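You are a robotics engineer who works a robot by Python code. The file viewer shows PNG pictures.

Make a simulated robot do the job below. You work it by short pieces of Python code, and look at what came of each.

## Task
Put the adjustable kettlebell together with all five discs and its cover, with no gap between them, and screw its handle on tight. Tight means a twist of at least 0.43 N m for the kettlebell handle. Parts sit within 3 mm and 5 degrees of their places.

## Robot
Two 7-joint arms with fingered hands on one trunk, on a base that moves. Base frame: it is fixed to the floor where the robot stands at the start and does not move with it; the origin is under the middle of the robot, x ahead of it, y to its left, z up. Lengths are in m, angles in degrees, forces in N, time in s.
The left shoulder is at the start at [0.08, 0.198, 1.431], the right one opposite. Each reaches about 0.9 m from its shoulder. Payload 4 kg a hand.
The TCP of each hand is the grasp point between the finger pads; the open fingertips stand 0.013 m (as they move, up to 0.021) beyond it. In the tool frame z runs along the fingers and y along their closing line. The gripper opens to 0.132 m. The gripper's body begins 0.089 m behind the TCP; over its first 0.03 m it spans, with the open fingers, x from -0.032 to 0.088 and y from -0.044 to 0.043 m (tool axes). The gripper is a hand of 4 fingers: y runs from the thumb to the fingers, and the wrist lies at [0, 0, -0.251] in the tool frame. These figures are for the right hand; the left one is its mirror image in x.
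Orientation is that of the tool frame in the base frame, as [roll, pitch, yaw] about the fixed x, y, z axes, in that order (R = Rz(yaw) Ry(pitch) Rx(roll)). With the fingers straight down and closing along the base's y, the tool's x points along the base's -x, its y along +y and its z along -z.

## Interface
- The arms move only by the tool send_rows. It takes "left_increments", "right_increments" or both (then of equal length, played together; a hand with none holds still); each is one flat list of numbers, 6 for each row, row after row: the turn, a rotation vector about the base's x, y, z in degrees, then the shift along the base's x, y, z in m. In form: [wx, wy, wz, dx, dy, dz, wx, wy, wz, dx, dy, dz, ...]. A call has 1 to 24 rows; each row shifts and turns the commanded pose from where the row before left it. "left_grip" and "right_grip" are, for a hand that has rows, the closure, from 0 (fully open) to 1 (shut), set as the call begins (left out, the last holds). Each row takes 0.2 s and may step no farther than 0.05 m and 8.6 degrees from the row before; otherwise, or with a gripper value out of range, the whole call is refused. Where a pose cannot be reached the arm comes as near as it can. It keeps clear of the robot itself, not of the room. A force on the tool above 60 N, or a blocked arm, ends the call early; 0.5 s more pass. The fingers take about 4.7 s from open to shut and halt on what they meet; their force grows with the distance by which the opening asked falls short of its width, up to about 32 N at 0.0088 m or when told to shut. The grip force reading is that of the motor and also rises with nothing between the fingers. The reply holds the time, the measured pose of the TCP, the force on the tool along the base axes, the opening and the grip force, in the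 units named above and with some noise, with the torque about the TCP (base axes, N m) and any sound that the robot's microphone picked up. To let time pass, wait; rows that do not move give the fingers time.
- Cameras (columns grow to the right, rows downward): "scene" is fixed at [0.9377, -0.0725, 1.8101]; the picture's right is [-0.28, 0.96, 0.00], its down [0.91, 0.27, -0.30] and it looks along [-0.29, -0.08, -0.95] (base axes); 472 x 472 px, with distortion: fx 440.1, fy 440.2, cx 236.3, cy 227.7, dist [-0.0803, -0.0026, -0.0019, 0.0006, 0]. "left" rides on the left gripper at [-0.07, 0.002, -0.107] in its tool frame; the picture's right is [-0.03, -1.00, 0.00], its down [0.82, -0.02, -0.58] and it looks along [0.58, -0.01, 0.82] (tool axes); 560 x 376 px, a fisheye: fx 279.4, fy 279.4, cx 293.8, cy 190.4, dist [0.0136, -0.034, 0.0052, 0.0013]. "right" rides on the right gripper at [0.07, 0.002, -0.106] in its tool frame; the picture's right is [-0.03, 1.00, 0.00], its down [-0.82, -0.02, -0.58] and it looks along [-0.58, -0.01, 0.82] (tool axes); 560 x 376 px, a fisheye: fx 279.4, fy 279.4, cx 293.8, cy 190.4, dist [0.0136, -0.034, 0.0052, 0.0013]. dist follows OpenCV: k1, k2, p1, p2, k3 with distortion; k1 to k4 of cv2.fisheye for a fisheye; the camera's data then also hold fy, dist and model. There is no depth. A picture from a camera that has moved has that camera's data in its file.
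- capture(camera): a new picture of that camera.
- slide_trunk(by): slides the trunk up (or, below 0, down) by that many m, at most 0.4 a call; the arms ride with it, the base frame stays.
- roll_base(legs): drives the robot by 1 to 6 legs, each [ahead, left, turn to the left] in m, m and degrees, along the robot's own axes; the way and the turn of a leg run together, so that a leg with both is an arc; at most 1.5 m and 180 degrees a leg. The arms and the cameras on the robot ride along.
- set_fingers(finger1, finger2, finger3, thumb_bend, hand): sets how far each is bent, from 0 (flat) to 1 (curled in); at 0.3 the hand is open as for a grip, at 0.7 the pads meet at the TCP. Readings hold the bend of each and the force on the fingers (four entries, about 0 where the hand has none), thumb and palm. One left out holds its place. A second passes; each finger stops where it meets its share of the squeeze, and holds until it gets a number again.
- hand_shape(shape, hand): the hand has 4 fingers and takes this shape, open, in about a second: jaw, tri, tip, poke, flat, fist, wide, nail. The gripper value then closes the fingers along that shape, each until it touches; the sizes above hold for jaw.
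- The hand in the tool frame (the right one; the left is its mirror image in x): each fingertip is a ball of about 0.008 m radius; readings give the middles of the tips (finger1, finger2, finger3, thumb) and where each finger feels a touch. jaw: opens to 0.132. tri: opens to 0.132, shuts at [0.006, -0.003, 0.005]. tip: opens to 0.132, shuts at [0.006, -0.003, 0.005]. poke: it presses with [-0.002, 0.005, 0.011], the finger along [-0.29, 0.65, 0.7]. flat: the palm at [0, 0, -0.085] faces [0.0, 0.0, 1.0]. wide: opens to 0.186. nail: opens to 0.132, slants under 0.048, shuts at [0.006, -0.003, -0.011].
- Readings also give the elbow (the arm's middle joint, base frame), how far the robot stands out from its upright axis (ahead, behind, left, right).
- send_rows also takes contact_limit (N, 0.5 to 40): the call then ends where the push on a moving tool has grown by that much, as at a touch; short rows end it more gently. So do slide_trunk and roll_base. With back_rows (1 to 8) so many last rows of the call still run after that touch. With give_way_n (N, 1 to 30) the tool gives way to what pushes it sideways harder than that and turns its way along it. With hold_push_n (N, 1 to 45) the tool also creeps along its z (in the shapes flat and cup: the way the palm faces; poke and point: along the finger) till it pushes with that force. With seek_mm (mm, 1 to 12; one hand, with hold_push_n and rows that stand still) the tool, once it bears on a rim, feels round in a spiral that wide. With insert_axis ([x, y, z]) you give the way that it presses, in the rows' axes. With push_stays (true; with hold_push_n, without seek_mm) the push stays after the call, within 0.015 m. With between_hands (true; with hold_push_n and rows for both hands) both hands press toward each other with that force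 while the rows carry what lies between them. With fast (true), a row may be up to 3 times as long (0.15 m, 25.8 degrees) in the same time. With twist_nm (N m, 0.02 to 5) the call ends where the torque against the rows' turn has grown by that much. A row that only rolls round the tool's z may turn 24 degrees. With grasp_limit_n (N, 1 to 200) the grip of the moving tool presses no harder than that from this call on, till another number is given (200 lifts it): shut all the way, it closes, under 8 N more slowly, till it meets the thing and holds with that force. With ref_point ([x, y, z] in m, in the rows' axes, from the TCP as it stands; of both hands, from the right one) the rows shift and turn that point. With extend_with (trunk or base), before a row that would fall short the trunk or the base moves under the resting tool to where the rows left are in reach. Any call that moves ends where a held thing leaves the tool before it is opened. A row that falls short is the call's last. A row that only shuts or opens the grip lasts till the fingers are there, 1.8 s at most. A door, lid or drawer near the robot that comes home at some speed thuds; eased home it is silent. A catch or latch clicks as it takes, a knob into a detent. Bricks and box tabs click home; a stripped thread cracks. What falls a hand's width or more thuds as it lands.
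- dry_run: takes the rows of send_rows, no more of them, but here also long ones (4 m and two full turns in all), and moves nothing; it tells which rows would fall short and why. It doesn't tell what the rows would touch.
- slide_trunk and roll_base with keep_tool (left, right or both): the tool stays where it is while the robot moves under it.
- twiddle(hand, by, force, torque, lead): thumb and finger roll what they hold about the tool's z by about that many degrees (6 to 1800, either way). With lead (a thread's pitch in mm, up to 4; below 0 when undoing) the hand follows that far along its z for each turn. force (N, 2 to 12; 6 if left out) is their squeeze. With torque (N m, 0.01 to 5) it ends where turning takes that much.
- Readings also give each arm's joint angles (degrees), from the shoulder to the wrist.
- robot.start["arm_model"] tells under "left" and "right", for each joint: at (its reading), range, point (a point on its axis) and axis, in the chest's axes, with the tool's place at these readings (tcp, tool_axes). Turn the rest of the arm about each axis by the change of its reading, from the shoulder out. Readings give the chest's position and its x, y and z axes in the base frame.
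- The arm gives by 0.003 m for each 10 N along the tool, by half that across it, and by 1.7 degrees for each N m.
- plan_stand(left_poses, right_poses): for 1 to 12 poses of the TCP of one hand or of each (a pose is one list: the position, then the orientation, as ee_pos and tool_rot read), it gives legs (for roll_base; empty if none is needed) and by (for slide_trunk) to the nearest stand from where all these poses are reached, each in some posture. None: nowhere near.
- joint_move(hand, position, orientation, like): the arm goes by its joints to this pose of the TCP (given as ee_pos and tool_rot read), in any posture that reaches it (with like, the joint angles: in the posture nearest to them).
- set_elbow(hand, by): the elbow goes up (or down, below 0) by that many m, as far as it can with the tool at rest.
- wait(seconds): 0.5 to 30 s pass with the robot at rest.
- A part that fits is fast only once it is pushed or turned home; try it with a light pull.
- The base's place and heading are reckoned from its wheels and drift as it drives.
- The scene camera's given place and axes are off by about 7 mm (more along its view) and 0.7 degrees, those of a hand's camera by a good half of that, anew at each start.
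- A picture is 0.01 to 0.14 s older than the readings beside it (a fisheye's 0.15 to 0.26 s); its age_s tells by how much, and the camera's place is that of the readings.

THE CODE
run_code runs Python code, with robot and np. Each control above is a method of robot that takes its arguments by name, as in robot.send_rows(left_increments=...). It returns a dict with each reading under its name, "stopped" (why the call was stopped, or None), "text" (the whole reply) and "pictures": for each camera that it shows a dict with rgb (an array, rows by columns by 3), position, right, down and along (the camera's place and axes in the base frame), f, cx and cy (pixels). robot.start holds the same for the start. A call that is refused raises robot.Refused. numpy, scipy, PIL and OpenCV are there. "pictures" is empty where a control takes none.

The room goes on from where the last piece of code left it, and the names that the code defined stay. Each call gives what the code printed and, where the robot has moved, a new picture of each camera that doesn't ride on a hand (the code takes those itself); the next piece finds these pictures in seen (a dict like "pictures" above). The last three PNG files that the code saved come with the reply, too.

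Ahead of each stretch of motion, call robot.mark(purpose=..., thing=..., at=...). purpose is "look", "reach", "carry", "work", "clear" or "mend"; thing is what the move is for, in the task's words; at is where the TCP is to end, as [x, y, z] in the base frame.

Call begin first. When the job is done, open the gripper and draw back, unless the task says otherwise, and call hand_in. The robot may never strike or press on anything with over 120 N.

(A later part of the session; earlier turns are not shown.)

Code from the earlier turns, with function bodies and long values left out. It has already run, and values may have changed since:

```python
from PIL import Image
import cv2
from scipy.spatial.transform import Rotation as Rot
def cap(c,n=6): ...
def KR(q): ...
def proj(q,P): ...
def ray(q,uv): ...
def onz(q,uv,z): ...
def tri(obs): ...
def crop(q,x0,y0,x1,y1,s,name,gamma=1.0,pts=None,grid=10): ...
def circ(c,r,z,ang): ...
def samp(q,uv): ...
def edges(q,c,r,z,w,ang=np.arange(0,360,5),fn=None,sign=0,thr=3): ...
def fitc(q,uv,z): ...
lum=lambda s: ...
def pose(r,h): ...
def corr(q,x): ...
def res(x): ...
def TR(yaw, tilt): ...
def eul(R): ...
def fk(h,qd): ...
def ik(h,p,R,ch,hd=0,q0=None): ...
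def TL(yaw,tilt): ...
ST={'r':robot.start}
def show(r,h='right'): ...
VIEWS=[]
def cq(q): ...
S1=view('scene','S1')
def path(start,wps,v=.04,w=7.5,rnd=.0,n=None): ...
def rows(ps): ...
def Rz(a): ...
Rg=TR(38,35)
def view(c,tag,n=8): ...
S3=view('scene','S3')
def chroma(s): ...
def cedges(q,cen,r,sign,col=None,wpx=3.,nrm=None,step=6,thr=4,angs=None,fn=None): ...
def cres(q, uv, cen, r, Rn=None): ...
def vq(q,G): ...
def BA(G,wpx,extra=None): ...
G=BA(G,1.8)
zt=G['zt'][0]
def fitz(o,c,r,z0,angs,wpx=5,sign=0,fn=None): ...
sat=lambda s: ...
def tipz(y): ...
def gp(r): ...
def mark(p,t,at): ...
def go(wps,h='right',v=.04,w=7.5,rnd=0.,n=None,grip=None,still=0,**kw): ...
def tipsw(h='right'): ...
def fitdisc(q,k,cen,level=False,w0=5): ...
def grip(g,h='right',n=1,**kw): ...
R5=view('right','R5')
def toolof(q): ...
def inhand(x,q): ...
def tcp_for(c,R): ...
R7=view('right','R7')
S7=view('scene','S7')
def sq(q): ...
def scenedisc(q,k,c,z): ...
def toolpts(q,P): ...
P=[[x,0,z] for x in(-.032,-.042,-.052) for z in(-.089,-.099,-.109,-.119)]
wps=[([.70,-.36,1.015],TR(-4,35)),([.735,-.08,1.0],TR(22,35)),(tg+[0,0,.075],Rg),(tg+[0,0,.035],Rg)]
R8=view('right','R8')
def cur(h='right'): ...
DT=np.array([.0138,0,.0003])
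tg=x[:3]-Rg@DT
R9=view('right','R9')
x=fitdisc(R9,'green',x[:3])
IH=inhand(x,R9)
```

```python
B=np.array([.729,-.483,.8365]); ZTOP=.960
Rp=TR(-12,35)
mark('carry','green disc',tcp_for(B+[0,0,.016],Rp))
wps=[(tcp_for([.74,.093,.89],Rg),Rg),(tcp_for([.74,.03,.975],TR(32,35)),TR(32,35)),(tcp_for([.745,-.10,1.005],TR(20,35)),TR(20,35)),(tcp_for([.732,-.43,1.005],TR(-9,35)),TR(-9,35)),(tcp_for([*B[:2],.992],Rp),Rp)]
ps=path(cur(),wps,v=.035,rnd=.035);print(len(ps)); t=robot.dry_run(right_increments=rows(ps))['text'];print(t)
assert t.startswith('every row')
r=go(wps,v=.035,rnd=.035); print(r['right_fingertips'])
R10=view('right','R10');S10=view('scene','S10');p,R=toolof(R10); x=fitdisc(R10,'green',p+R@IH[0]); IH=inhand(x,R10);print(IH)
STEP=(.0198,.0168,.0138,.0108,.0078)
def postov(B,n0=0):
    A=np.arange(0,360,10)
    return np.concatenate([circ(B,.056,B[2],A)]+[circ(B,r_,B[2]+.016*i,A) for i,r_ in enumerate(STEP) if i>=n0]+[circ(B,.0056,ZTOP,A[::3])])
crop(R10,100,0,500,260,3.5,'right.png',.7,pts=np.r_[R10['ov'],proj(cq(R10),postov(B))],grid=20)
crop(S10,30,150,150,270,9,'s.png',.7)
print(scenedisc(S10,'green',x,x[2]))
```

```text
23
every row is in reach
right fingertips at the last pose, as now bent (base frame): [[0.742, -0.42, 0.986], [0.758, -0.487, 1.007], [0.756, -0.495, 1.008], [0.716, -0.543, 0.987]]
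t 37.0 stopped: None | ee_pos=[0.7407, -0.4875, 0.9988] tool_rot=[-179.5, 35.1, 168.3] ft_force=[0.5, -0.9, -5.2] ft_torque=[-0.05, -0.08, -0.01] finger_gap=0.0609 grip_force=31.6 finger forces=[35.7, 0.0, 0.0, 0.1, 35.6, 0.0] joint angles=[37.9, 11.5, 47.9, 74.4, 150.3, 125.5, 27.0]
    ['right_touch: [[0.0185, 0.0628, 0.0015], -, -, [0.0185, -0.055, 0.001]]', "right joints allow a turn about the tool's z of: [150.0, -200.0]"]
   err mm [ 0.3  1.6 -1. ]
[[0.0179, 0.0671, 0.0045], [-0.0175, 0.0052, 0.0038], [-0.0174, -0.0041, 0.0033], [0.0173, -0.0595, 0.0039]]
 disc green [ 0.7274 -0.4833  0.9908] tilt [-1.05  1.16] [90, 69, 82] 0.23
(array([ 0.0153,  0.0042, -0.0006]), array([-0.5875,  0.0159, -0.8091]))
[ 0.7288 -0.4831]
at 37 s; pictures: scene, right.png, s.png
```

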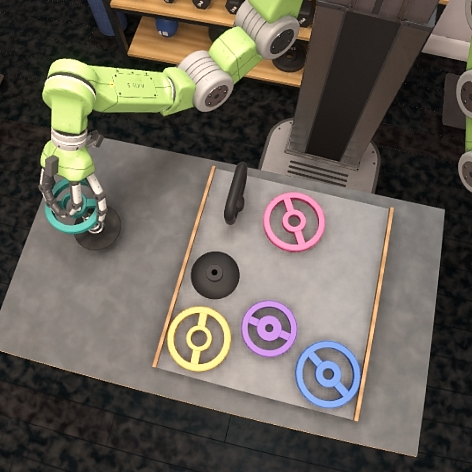

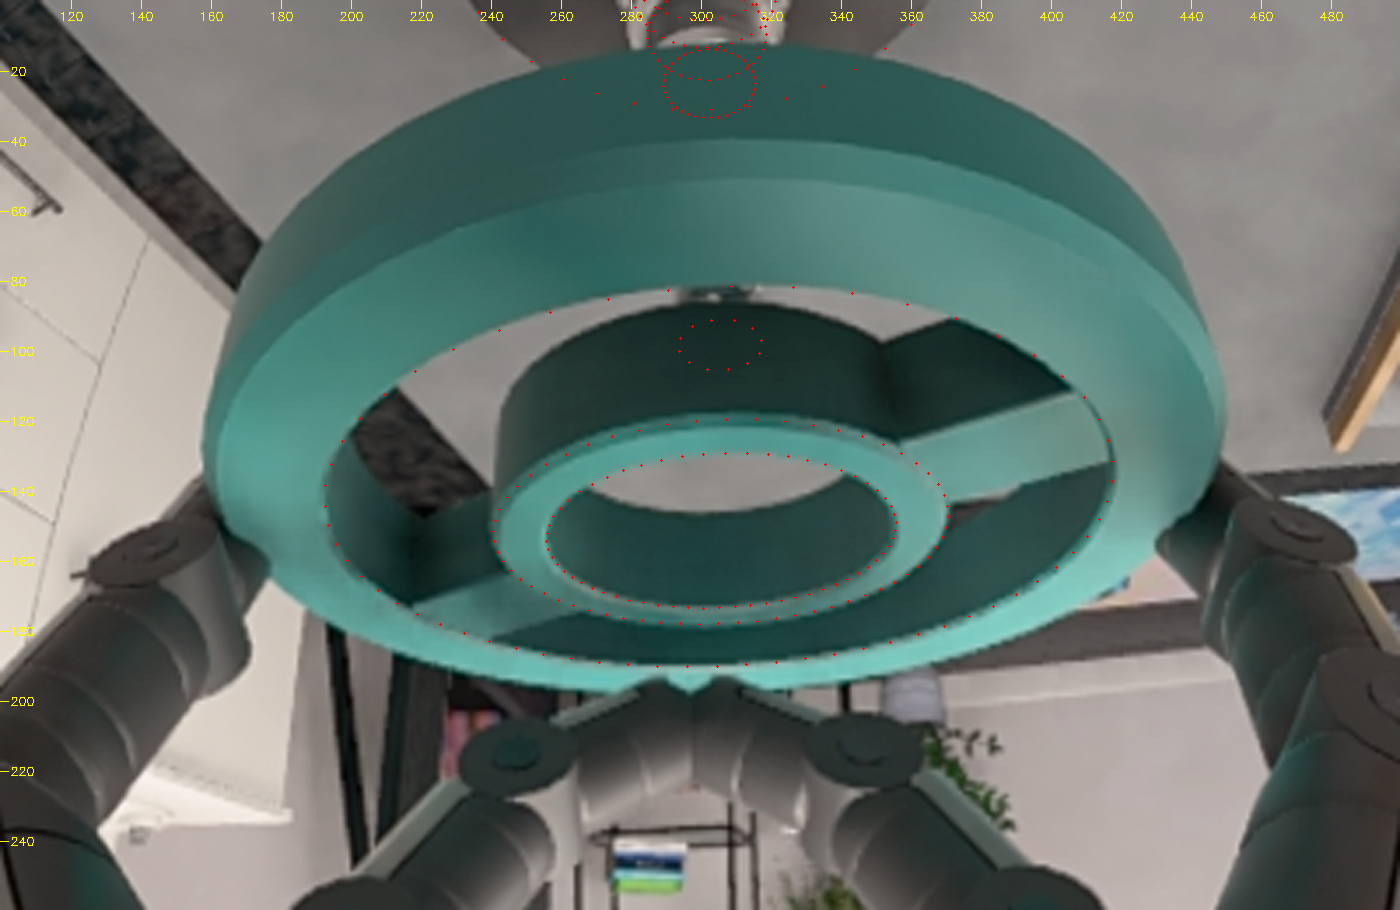

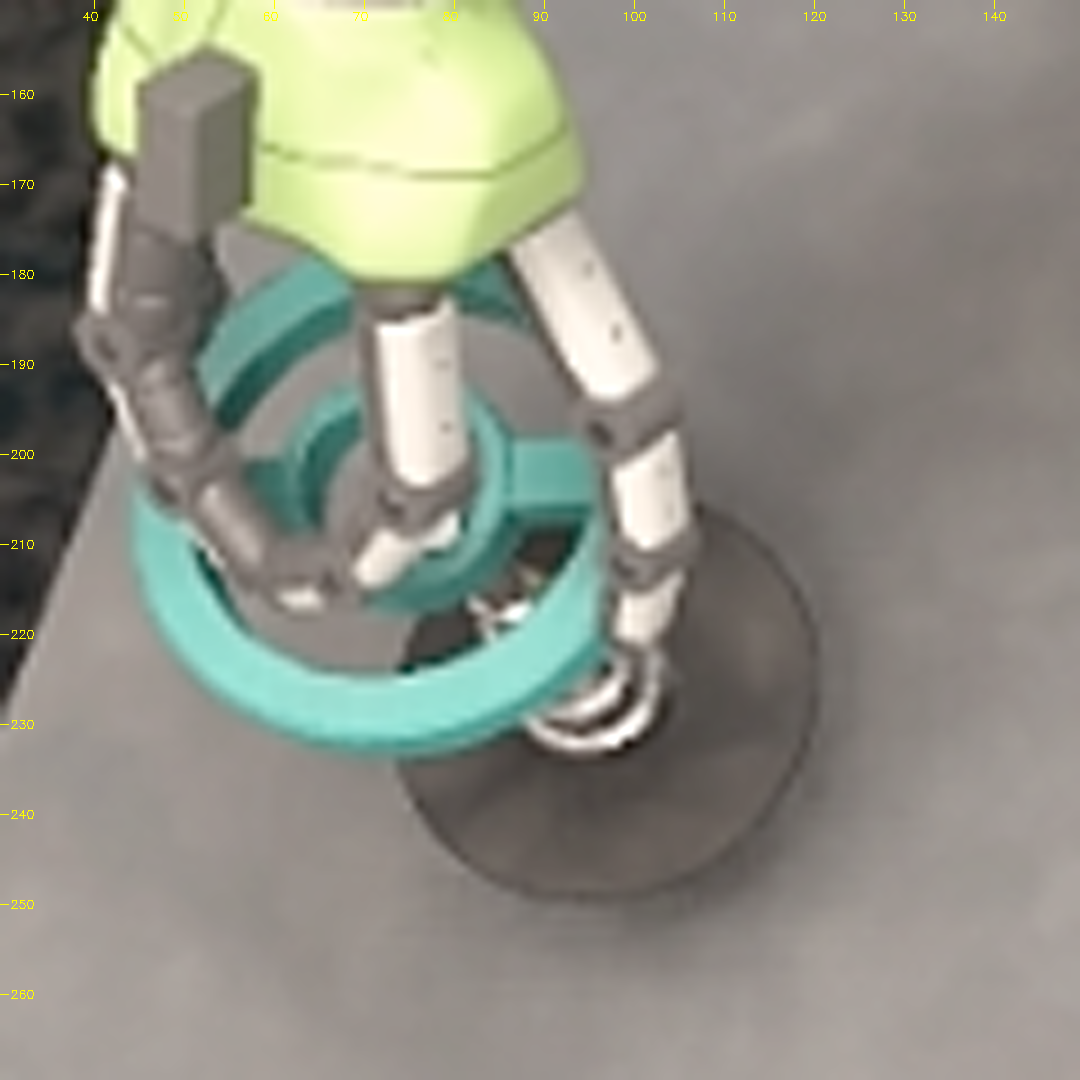

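```python
def leveled(x,f=1.):
    return Rot.from_rotvec(np.radians([-x[3]*f,-x[4]*f,0])).as_matrix()@cur()[1]
Rv=leveled(x,.8)
r=go([(tcp_for([*B[:2],.95],Rv),Rv),(tcp_for([*B[:2],.881],Rv),Rv)],v=.02)
R11=view('right','R11');S11=view('scene','S11');p,R=toolof(R11); x=fitdisc(R11,'green',p+R@IH[0]); IH=inhand(x,R11);print(IH)
crop(R11,180,80,430,376,4.5,'right.png',.7,pts=np.r_[R11['ov'],proj(cq(R11),postov(B,2))],grid=20)
crop(S11,30,150,150,270,9,'s.png',.7)
print(scenedisc(S11,'green',x,x[2]))
```

```text
t 39.8 stopped: None | ee_pos=[0.7424, -0.4876, 0.8905] tool_rot=[179.5, 35.7, 167.5] ft_force=[0.2, 0.0, -6.4] ft_torque=[-0.02, -0.08, -0.03] finger_gap=0.0609 grip_force=32.2 finger forces=[35.3, 0.0, 0.0, 0.1, 35.4, 0.1] joint angles=[38.1, 6.5, 36.3, 77.1, 161.8, 105.5, 34.7]
    ['right_touch: [[0.0182, 0.0631, 0.003], -, -, [0.0179, -0.0542, 0.0013]]', "right joints allow a turn about the tool's z of: [130.0, -200.0]"]
   err mm [1.8 2.3 1. ]
 disc green [ 0.7293 -0.4806  0.883 ] tilt [-0.45  0.56] [69, 64, 79] 0.3
(array([ 0.0154,  0.0042, -0.0006]), array([-0.5885,  0.0171, -0.8083]))
[ 0.7305 -0.4802]
at 40 s; pictures: scene, right.png, s.png
```

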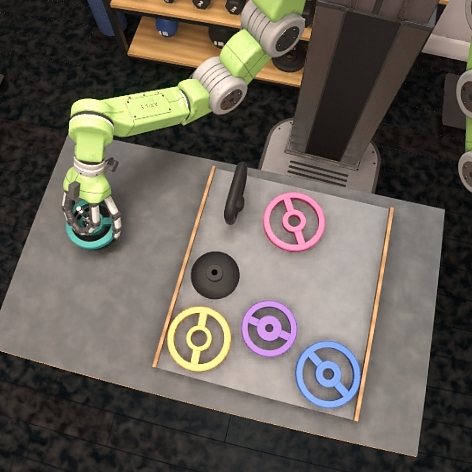

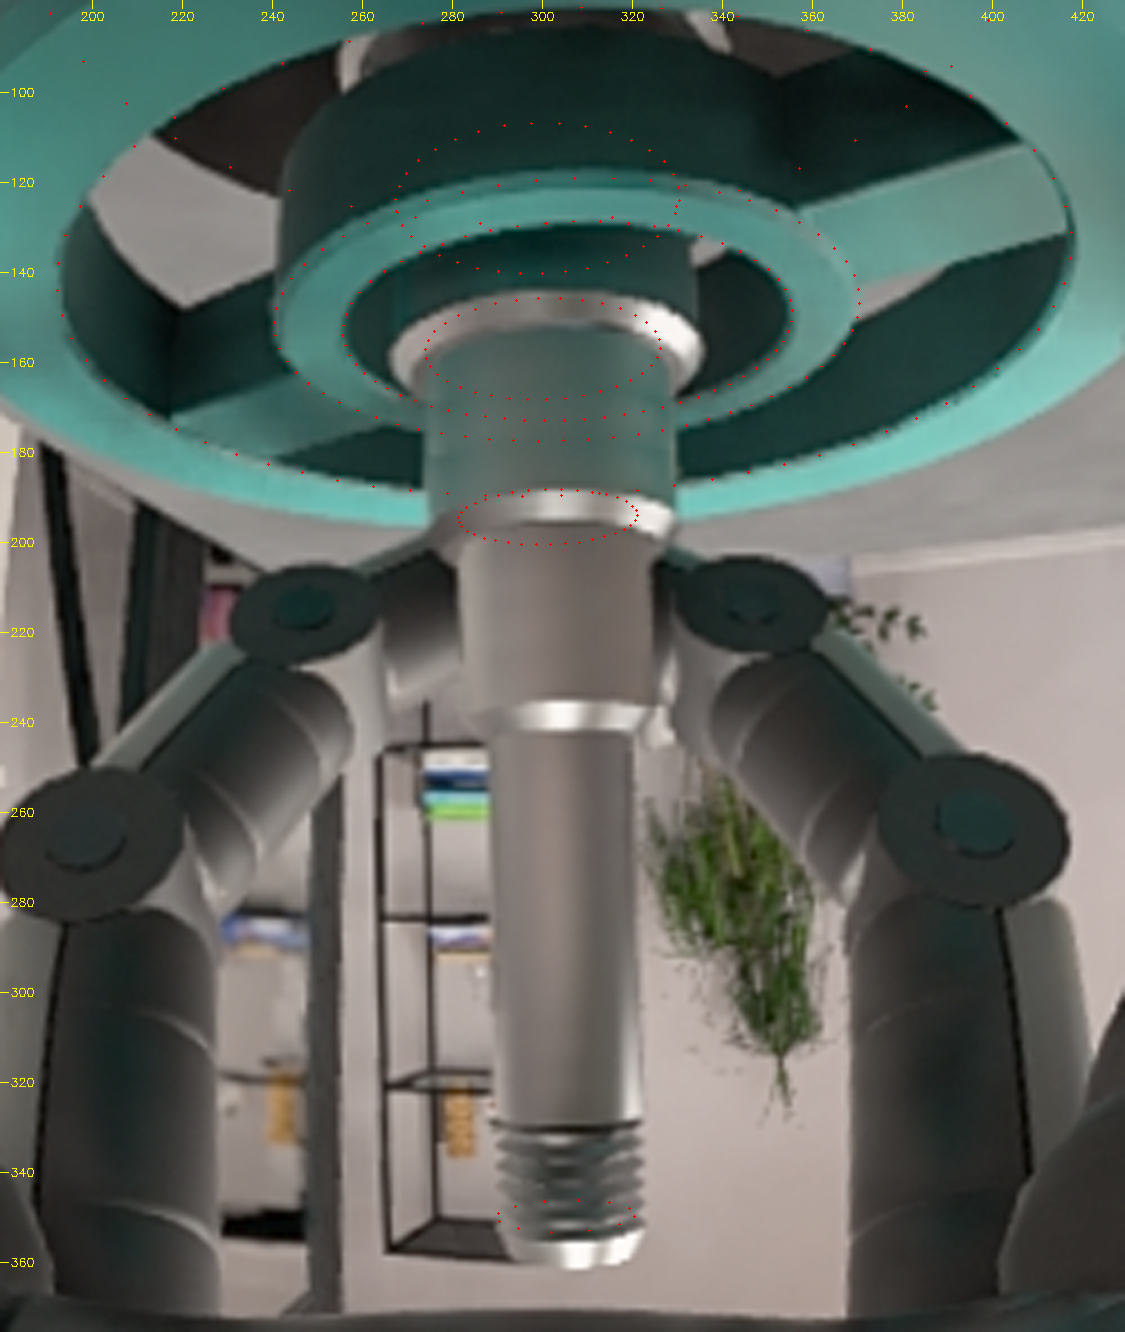

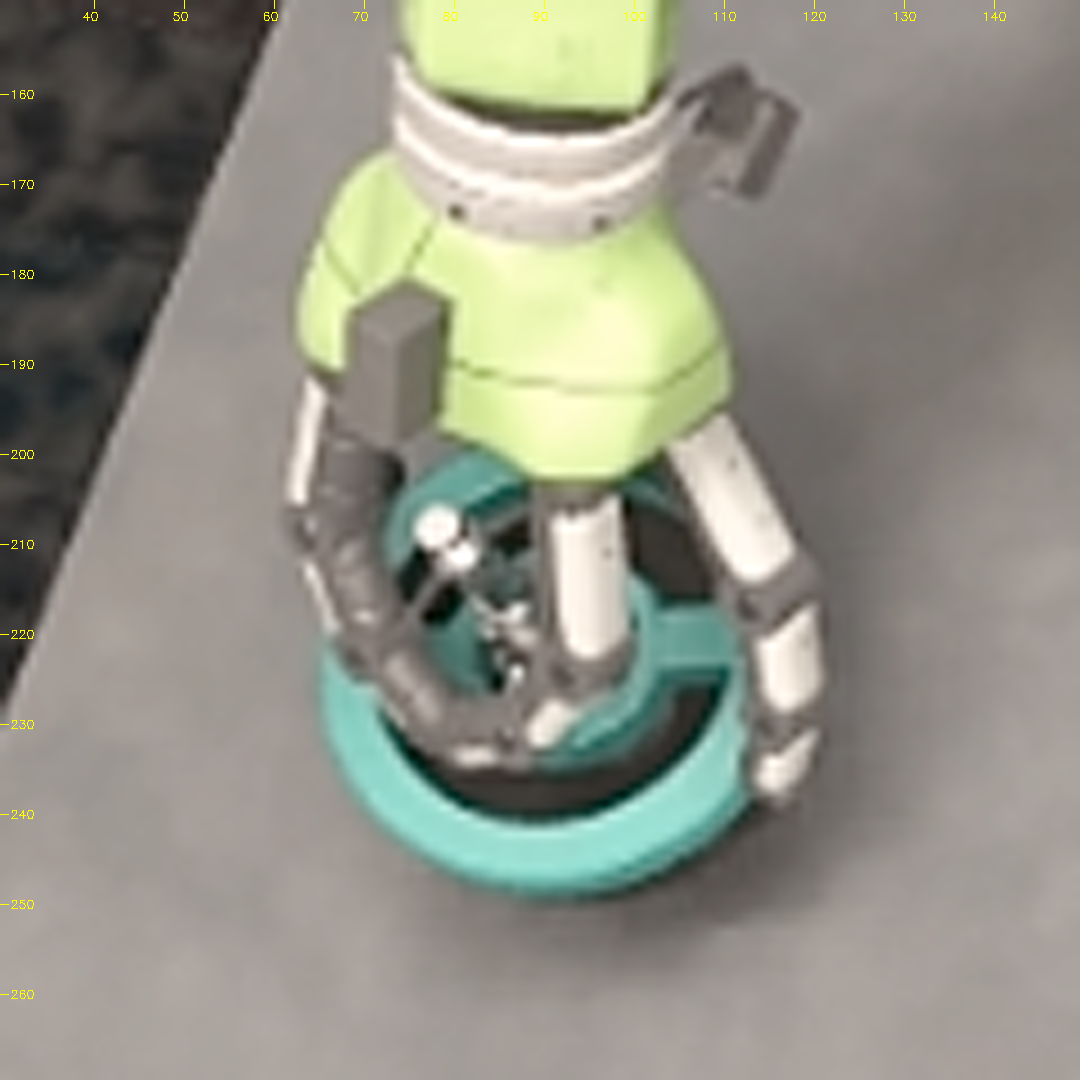

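```python
p,R=cur(); d=np.array([-.0007,-.0018,0])
r=go([(p+d+[0,0,-.006],R),(p+d+[0,0,-.034],R)],v=.005,contact_limit=9)
R12=view('right','R12');S12=view('scene','S12');p,R=toolof(R12); x=fitdisc(R12,'green',p+R@IH[0]); IH=inhand(x,R12);print(IH)
crop(R12,150,0,460,376,3.5,'right.png',.7,pts=np.r_[R12['ov'],proj(cq(R12),postov(B,1))],grid=20)
crop(S12,30,150,150,270,9,'s.png',.7)
print(scenedisc(S12,'green',x,x[2]))
```

```text
t 42.3 stopped: stopped in row 9 (right hand): the force on the tool changed by as much as was asked; the commanded pose now lies on the row's line, as far along as the tool got | ee_pos=[0.741, -0.4895, 0.862] tool_rot=[179.2, 35.9, 167.4] ft_force=[-1.0, -0.9, -3.1] ft_torque=[0.07, -0.05, -0.05] finger_gap=0.0605 grip_force=32.6 finger forces=[34.0, 0.1, 0.0, 0.1, 34.9, 0.0] joint angles=[38.5, 10.5, 24.7, 82.6, 163.5, 102.9, 35.2]
    ['right_touch: [[0.0178, 0.0638, 0.0021], -, -, [0.018, -0.0546, 0.0005]]', "right joints allow a turn about the tool's z of: [130.0, -200.0]", "stopped in row 9 (right hand): the force on the tool changed by as much as was asked; the commanded pose now lies on the row's line, as far along as the tool got"]
   err mm [ 0.7 -0.3  4.5]
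 disc green [ 0.7283 -0.4831  0.8558] tilt [0.06 0.35] [52, 55, 76] 0.3
(array([ 0.0156,  0.0049, -0.0012]), array([-0.5888,  0.0118, -0.8082]))
[ 0.7299 -0.4824]
at 42 s; pictures: scene, right.png, s.png
```

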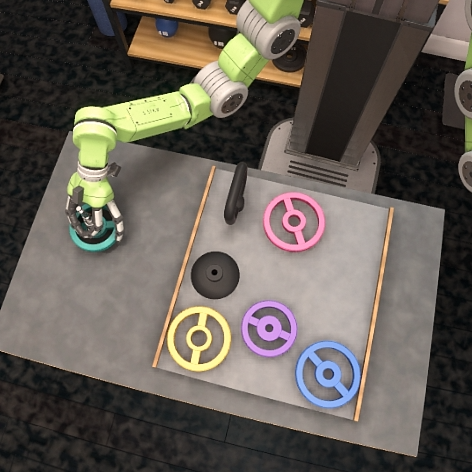

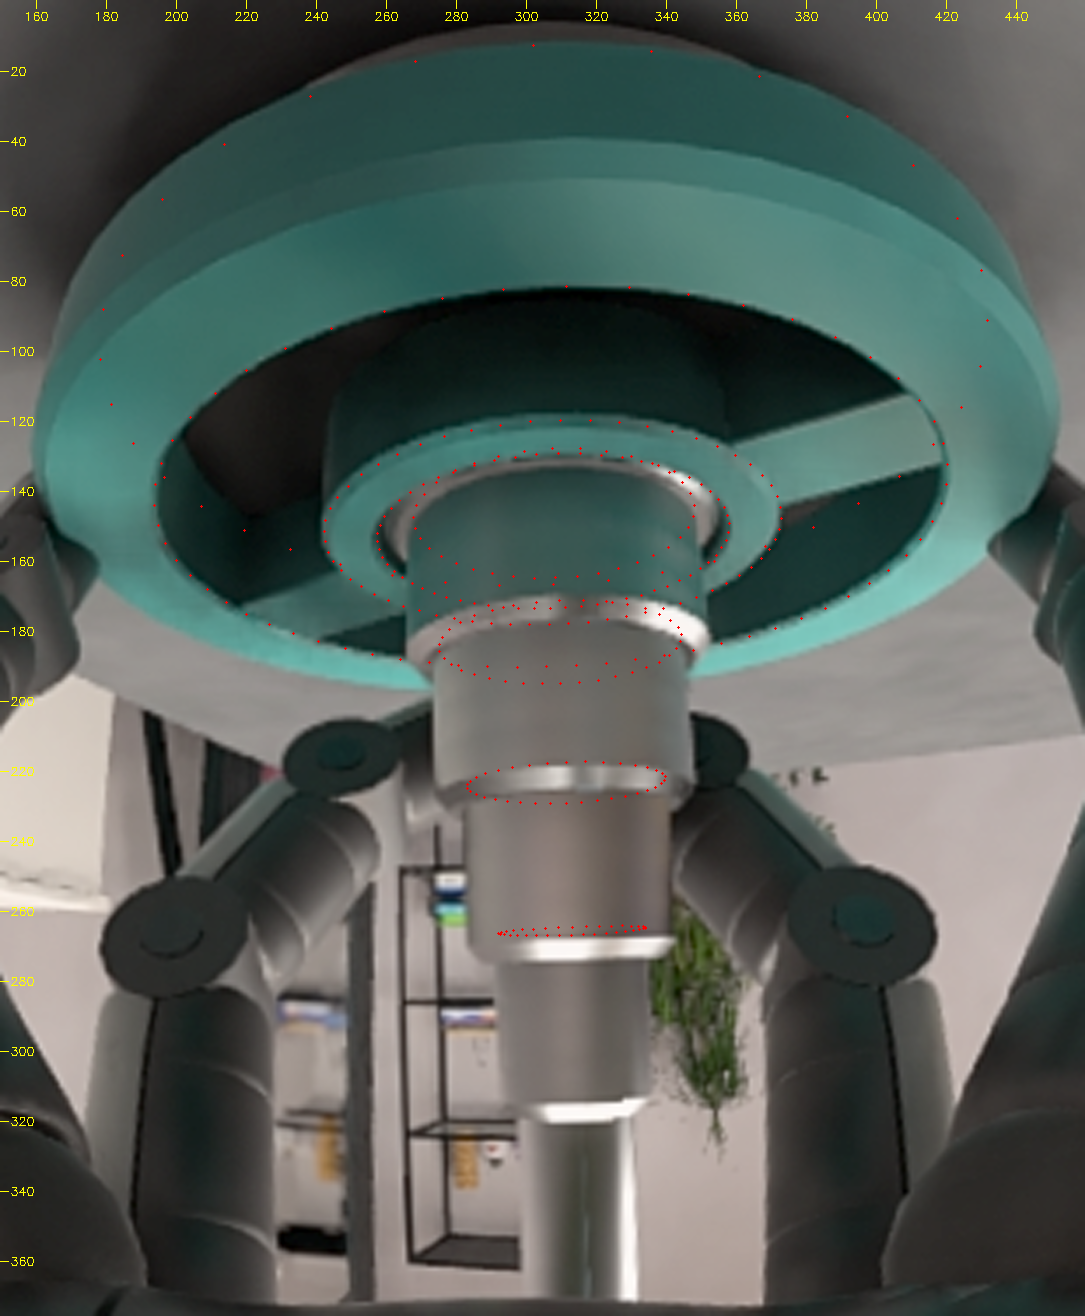

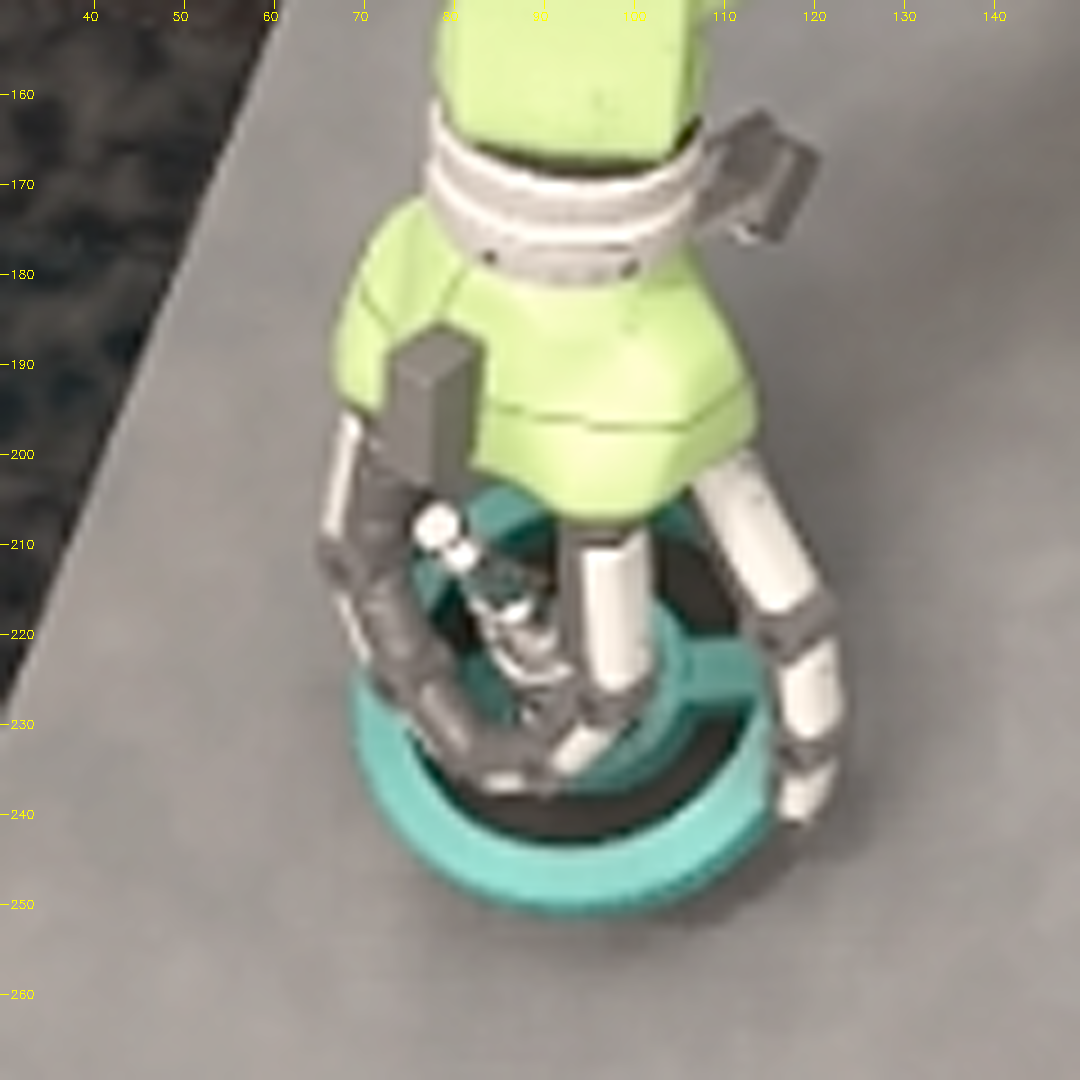

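```python
mark('clear','green disc',cur()[0]+[0,0,.12])
r=grip(0,n=1)
R13=view('right','R13'); x=fitdisc(R13,'green',x[:3])
crop(R13,0,0,560,376,2.5,'right.png',.7,pts=R13['ov'],grid=20)
# side view of the near fingers, laid onto their own plane
def side(q,xp):
    p,R=toolof(q); ys=np.arange(-.10,.10,.00015); zs=np.arange(-.06,.02,.00015); Y,Z=np.meshgrid(ys,zs)
    uv=proj(cq(q),p+np.c_[np.full(Y.size,xp),Y.ravel(),Z.ravel()]@R.T)
    im=((samp(q,uv).reshape(*Y.shape,3)/255)**.55*255).astype(np.uint8).copy()
    for y in np.arange(-.09,.1,.01): X=int((y+.1)/.00015); im[::4,X]=(255,255,0); cv2.putText(im,str(round(y*1000)),(X-10,12),0,.4,(255,0,0),1)
    for z in np.arange(-.05,.02,.01): X=int((z+.06)/.00015); im[X,::4]=(255,255,0); cv2.putText(im,str(round(z*1000)),(2,X),0,.4,(255,0,0),1)
    for t in q['st']['right_fingertips']:
        if abs(t[0]-xp)<.01: cv2.circle(im,(int((t[1]+.1)/.00015),int((t[2]+.06)/.00015)),53,(255,0,0),1)
    return im
Image.fromarray(np.vstack([side(R7,.018),side(R5,-.018),side(R9,-.018)])).save('s.png')
ch=np.array(r['chest position'])
for n,ys in[('yellow',(-50,-43,45)),('blue',(-42,45,50)),('pink',(0,20,40))]:
  for dch in([0,0,0],[0,0,-.08],[0,.12,0]):
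    for y in ys:
        R=TR(y,35); q,e,el,d=ik('right',np.r_[G[n][:2],zt]-R@DT,R,ch+dch); print(n,dch,y,q.round(),round(e,2),el.round(2),round(d,3))
```

```text
t 44.6 stopped: None | ee_pos=[0.7418, -0.4889, 0.8615] tool_rot=[179.4, 35.9, 167.6] ft_force=[0.1, -0.2, 0.3] ft_torque=[0.05, 0.01, 0.02] finger_gap=0.1307 grip_force=0.1 finger forces=[0.0, 0.1, 0.0, 0.0, 0.1, 0.0] joint angles=[38.4, 10.4, 24.6, 82.6, 163.5, 102.5, 35.2]
    ['left_mean force: [0.0, 0.03, 0.12]', 'right_mean force: [-0.37, -0.42, -0.27]', "right joints allow a turn about the tool's z of: [130.0, -200.0]"]
[[0.0187, 0.0751, 0.0049], [-0.0186, 0.0742, 0.0052], [-0.0176, -0.0741, 0.0048], [0.0194, -0.0739, 0.0055]] [0.29, 0.3, 0.3, 0.31]
 disc green [ 0.7284 -0.4842  0.855 ] tilt [-0.09  0.2 ] [52, 51, 74] 0.31
yellow [0, 0, 0] -50 [-11.  42.  16.  40. 120.  96. 122.] 0.0 [ 0.52 -0.13  1.05] 0.608
yellow [0, 0, 0] -43 [-10.  37.  20.  43. 124.  94. 115.] 0.0 [ 0.5  -0.14  1.04] 0.595
yellow [0, 0, 0] 45 [  4.  51. -12.  70. 162. 106.  11.] 34.86 [ 0.51 -0.2   1.02] 0.584
yellow [0, 0, -0.08] -50 [-11.  42.  22.  44. 115. 109. 111.] 0.0 [ 0.52 -0.13  0.99] 0.59
yellow [0, 0, -0.08] -43 [-10.  38.  26.  47. 119. 107. 104.] 0.0 [ 0.51 -0.14  0.98] 0.576
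yellow [0, 0, -0.08] 45 [  7.  55. -12.  74. 162. 117.   6.] 18.25 [ 0.52 -0.22  0.96] 0.573
yellow [0, 0.12, 0] -50 [  1.  38.  19.  42. 127.  91. 113.] 0.0 [ 0.51 -0.07  1.04] 0.599
yellow [0, 0.12, 0] -43 [  2.  34.  22.  45. 131.  88. 106.] 0.0 [ 0.5  -0.07  1.03] 0.588
yellow [0, 0.12, 0] 45 [ 15.  56. -12.  62. 162. 108.  -1.] 44.79 [ 0.52 -0.14  1.05] 0.602
blue [0, 0, 0] -42 [-34.  74. -12.  19. 123.  79. 151.] 27.85 [ 0.52 -0.    1.14] 0.647
blue [0, 0, 0] 45 [-22.  55. -12.  58. 162.  83.  45.] 23.78 [ 0.5  -0.08  1.05] 0.61
blue [0, 0, 0] 50 [-22.  56. -12.  57. 162.  85.  40.] 30.51 [ 0.51 -0.08  1.05] 0.611
blue [0, 0, -0.08] -42 [-34.  81. -12.  19. 119.  90. 143.] 17.46 [0.52 0.   1.11] 0.647
blue [0, 0, -0.08] 45 [-20.  59. -12.  64. 162.  96.  38.] 9.89 [ 0.52 -0.08  0.98] 0.597
blue [0, 0, -0.08] 50 [-20.  60. -12.  63. 162.  98.  33.] 16.3 [ 0.52 -0.08  0.99] 0.599
blue [0, 0.12, 0] -42 [-25.  57.   3.  29. 120.  92. 134.] 0.0 [0.52 0.06 1.1 ] 0.636
blue [0, 0.12, 0] 45 [-11.  50. -12.  70. 162.  96.  30.] 26.05 [ 0.5  -0.01  1.02] 0.584
blue [0, 0.12, 0] 50 [-11.  51. -12.  68. 162.  98.  24.] 31.34 [ 0.51 -0.01  1.02] 0.588
pink [0, 0, 0] 0 [-33. -36.  45. 109. 128. 107.  84.] 0.0 [ 0.22 -0.2   0.94] 0.31
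pink [0, 0, 0] 20 [-23. -39.  47. 110. 148. 100.  62.] 0.0 [ 0.2  -0.2   0.95] 0.298
pink [0, 0, 0] 40 [-12. -35.  44. 111. 162. 106.  32.] 0.0 [ 0.21 -0.19  0.94] 0.307
pink [0, 0, -0.08] 0 [-33. -30.  51. 114. 114. 130.  66.] 0.0 [ 0.25 -0.18  0.87] 0.271
pink [0, 0, -0.08] 20 [-23. -33.  52. 116. 136. 124.  49.] 0.0 [ 0.24 -0.19  0.87] 0.258
pink [0, 0, -0.08] 40 [-12. -34.  55. 112. 152. 126.  25.] 0.0 [ 0.25 -0.18  0.88] 0.268
pink [0, 0.12, 0] 0 [ -5. -44.  45. 116. 147.  99.  64.] 0.0 [ 0.17 -0.07  0.95] 0.278
pink [0, 0.12, 0] 20 [  8. -39.  42. 116. 162. 106.  33.] 0.0 [ 0.18 -0.06  0.94] 0.286
pink [0, 0.12, 0] 40 [ 16. -12.   7. 132. 162. 130.  -0.] 0.01 [ 0.23 -0.06  0.9 ] 0.31
at 45 s; pictures: scene, right.png, s.png
```

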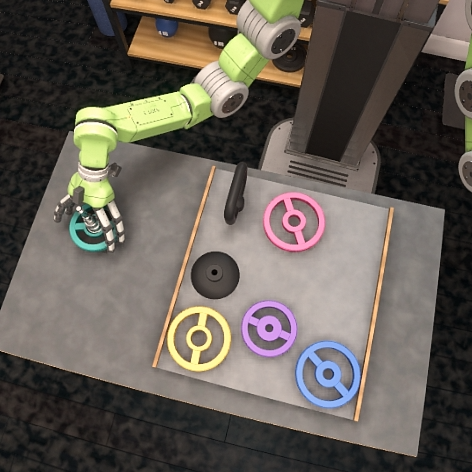

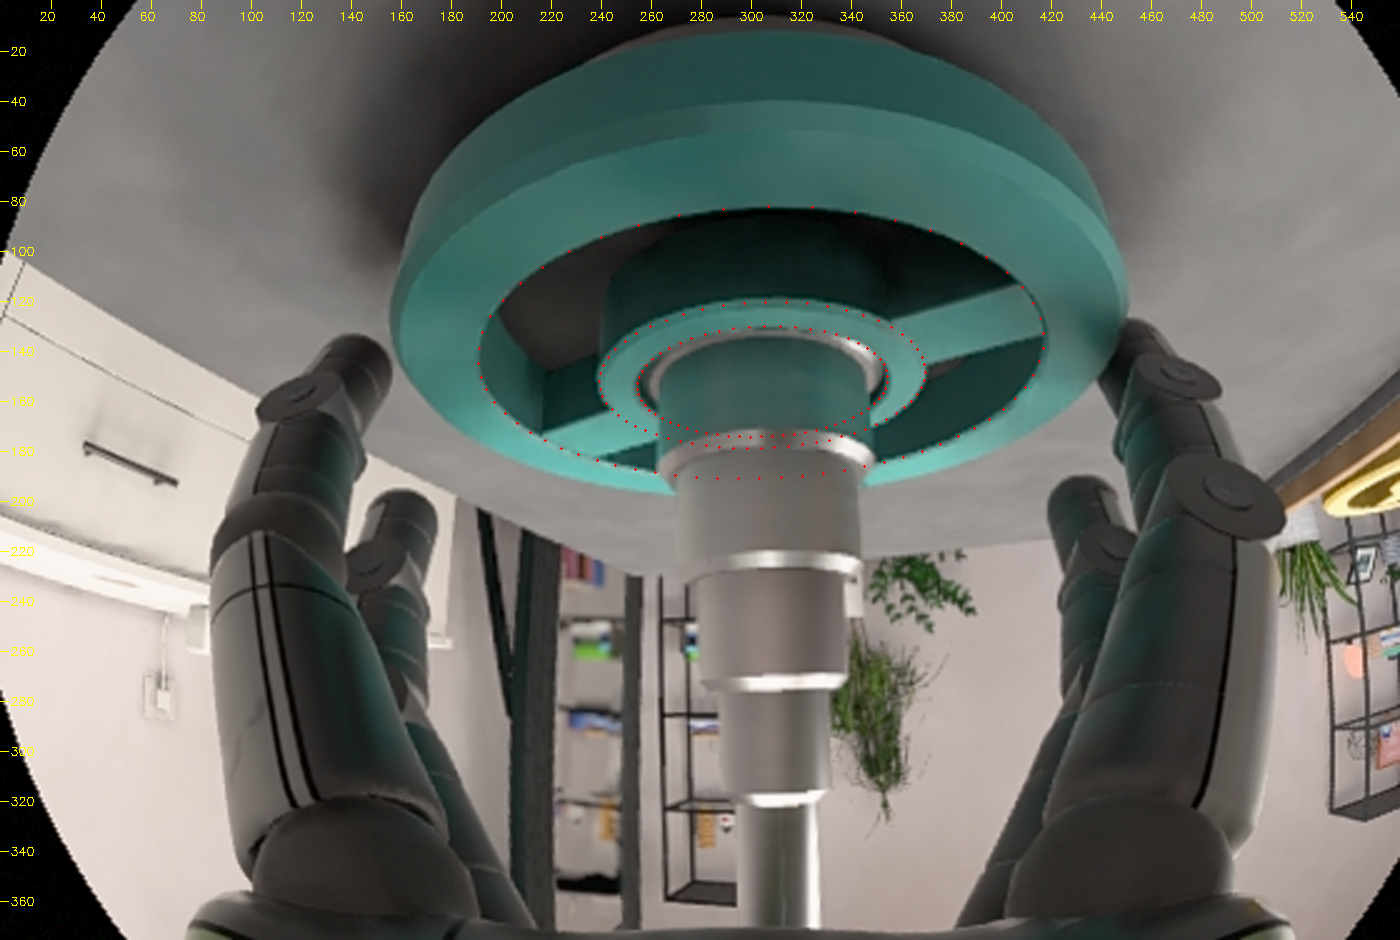

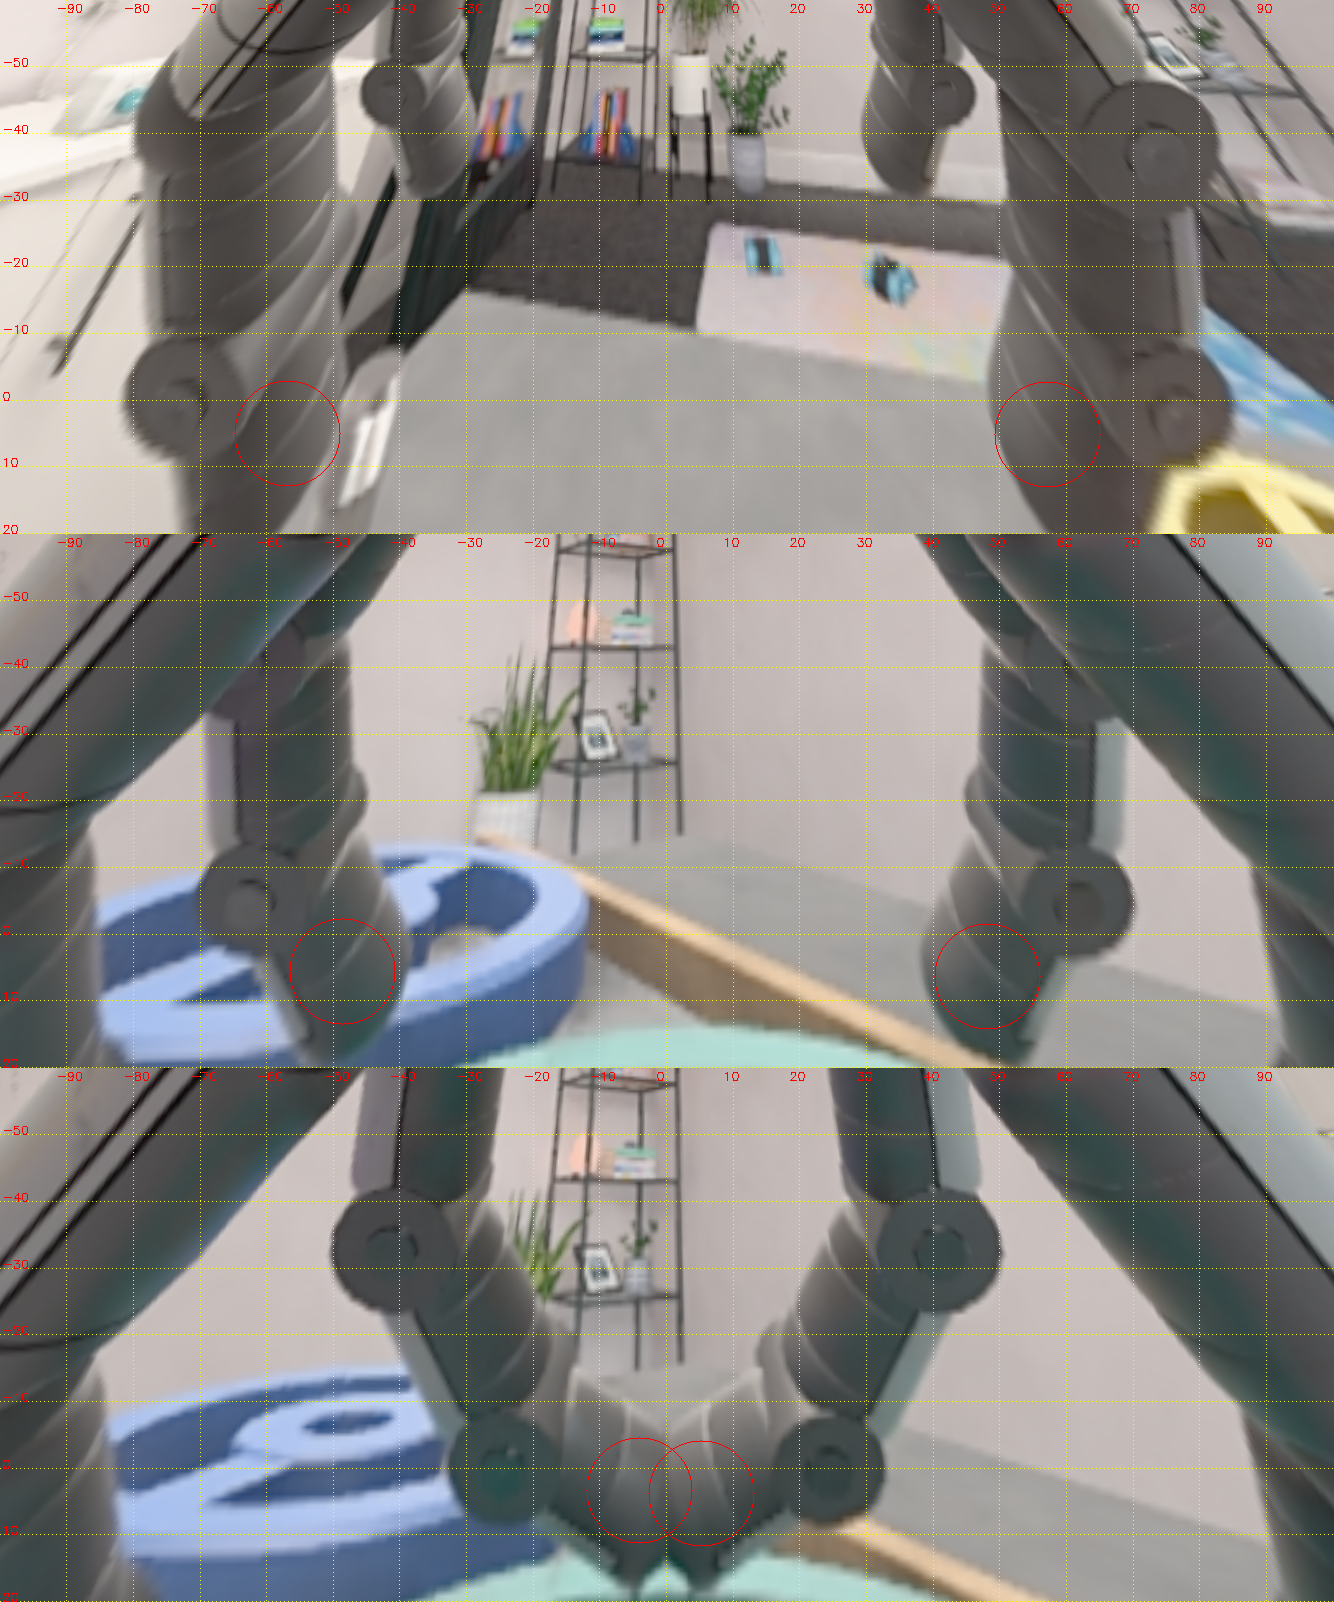

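```python
p,R=cur()
r=go([(p+[0,.002,.035],R)],v=.025,n=2)
Ry=TR(-3,35); GH=.553
DT=np.array([.0148,0,.0005])
tg=np.r_[G['yellow'][:2],zt]-Ry@DT
mark('reach','yellow disc',tg)
wps=[(np.r_[p[:2],1.02],R),([.87,-.25,.97],TR(-5,35)),(tg+[0,0,.06],Ry),(tg+[0,0,.028],Ry)]
r=go(wps,v=.04,rnd=.03,grip=GH);print(r['right_fingertips'])
R14=view('right','R14'); x=fitdisc(R14,'yellow',np.r_[G['yellow'][:2],zt],level=True); print(tipsw(),toolof(R14)[0])
crop(R14,0,0,560,376,2.5,'right.png',.7,pts=R14['ov'],grid=20)
S14=view('scene','S14');print(scenedisc(S14,'green',B,.8535))
crop(S14,30,150,150,270,9,'s.png',.7)
```

```text
t 45.5 stopped: None | ee_pos=[0.7426, -0.4878, 0.8957] tool_rot=[179.5, 35.9, 167.6] ft_force=[0.9, -0.6, -0.1] ft_torque=[0.05, -0.04, 0.0] finger_gap=0.1307 grip_force=0.0 finger forces=[0.0, 0.0, 0.0, 0.0, 0.0, 0.0] joint angles=[38.1, 11.4, 27.8, 83.4, 160.1, 109.1, 33.6]
    ["right joints allow a turn about the tool's z of: [140.0, -200.0]"]
   err mm [ 2.3  0.7 -2.2]
t 49.8 stopped: None | ee_pos=[0.9129, -0.1779, 0.8835] tool_rot=[-180.0, 35.0, 176.8] ft_force=[-0.3, 0.6, 0.0] ft_torque=[-0.01, -0.02, 0.0] finger_gap=0.0583 grip_force=0.0 finger forces=[0.0, 0.1, 0.0, 0.0, 0.1, 0.0] joint angles=[-1.5, 28.6, 17.5, 67.6, 149.0, 94.0, 66.3]
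    ["right joints allow a turn about the tool's z of: [100.0, -240.0]"]
   err mm [-1.3  1.   2.6]
[[0.0181, 0.0379, 0.0052], [-0.018, 0.0374, 0.0052], [-0.0183, -0.0378, 0.0046], [0.0189, -0.0363, 0.0048]]
 disc yellow [ 0.9002 -0.1797  0.8451] tilt [-0. -0.] [90, 68, 76] 0.39
[[ 0.9029 -0.1413  0.8688]
 [ 0.9324 -0.1434  0.8895]
 [ 0.9281 -0.2185  0.8902]
 [ 0.8978 -0.2153  0.8687]] [ 0.9126 -0.1798  0.8834]
[ 0.7298 -0.4833]
at 50 s; pictures: scene, right.png, s.png
```

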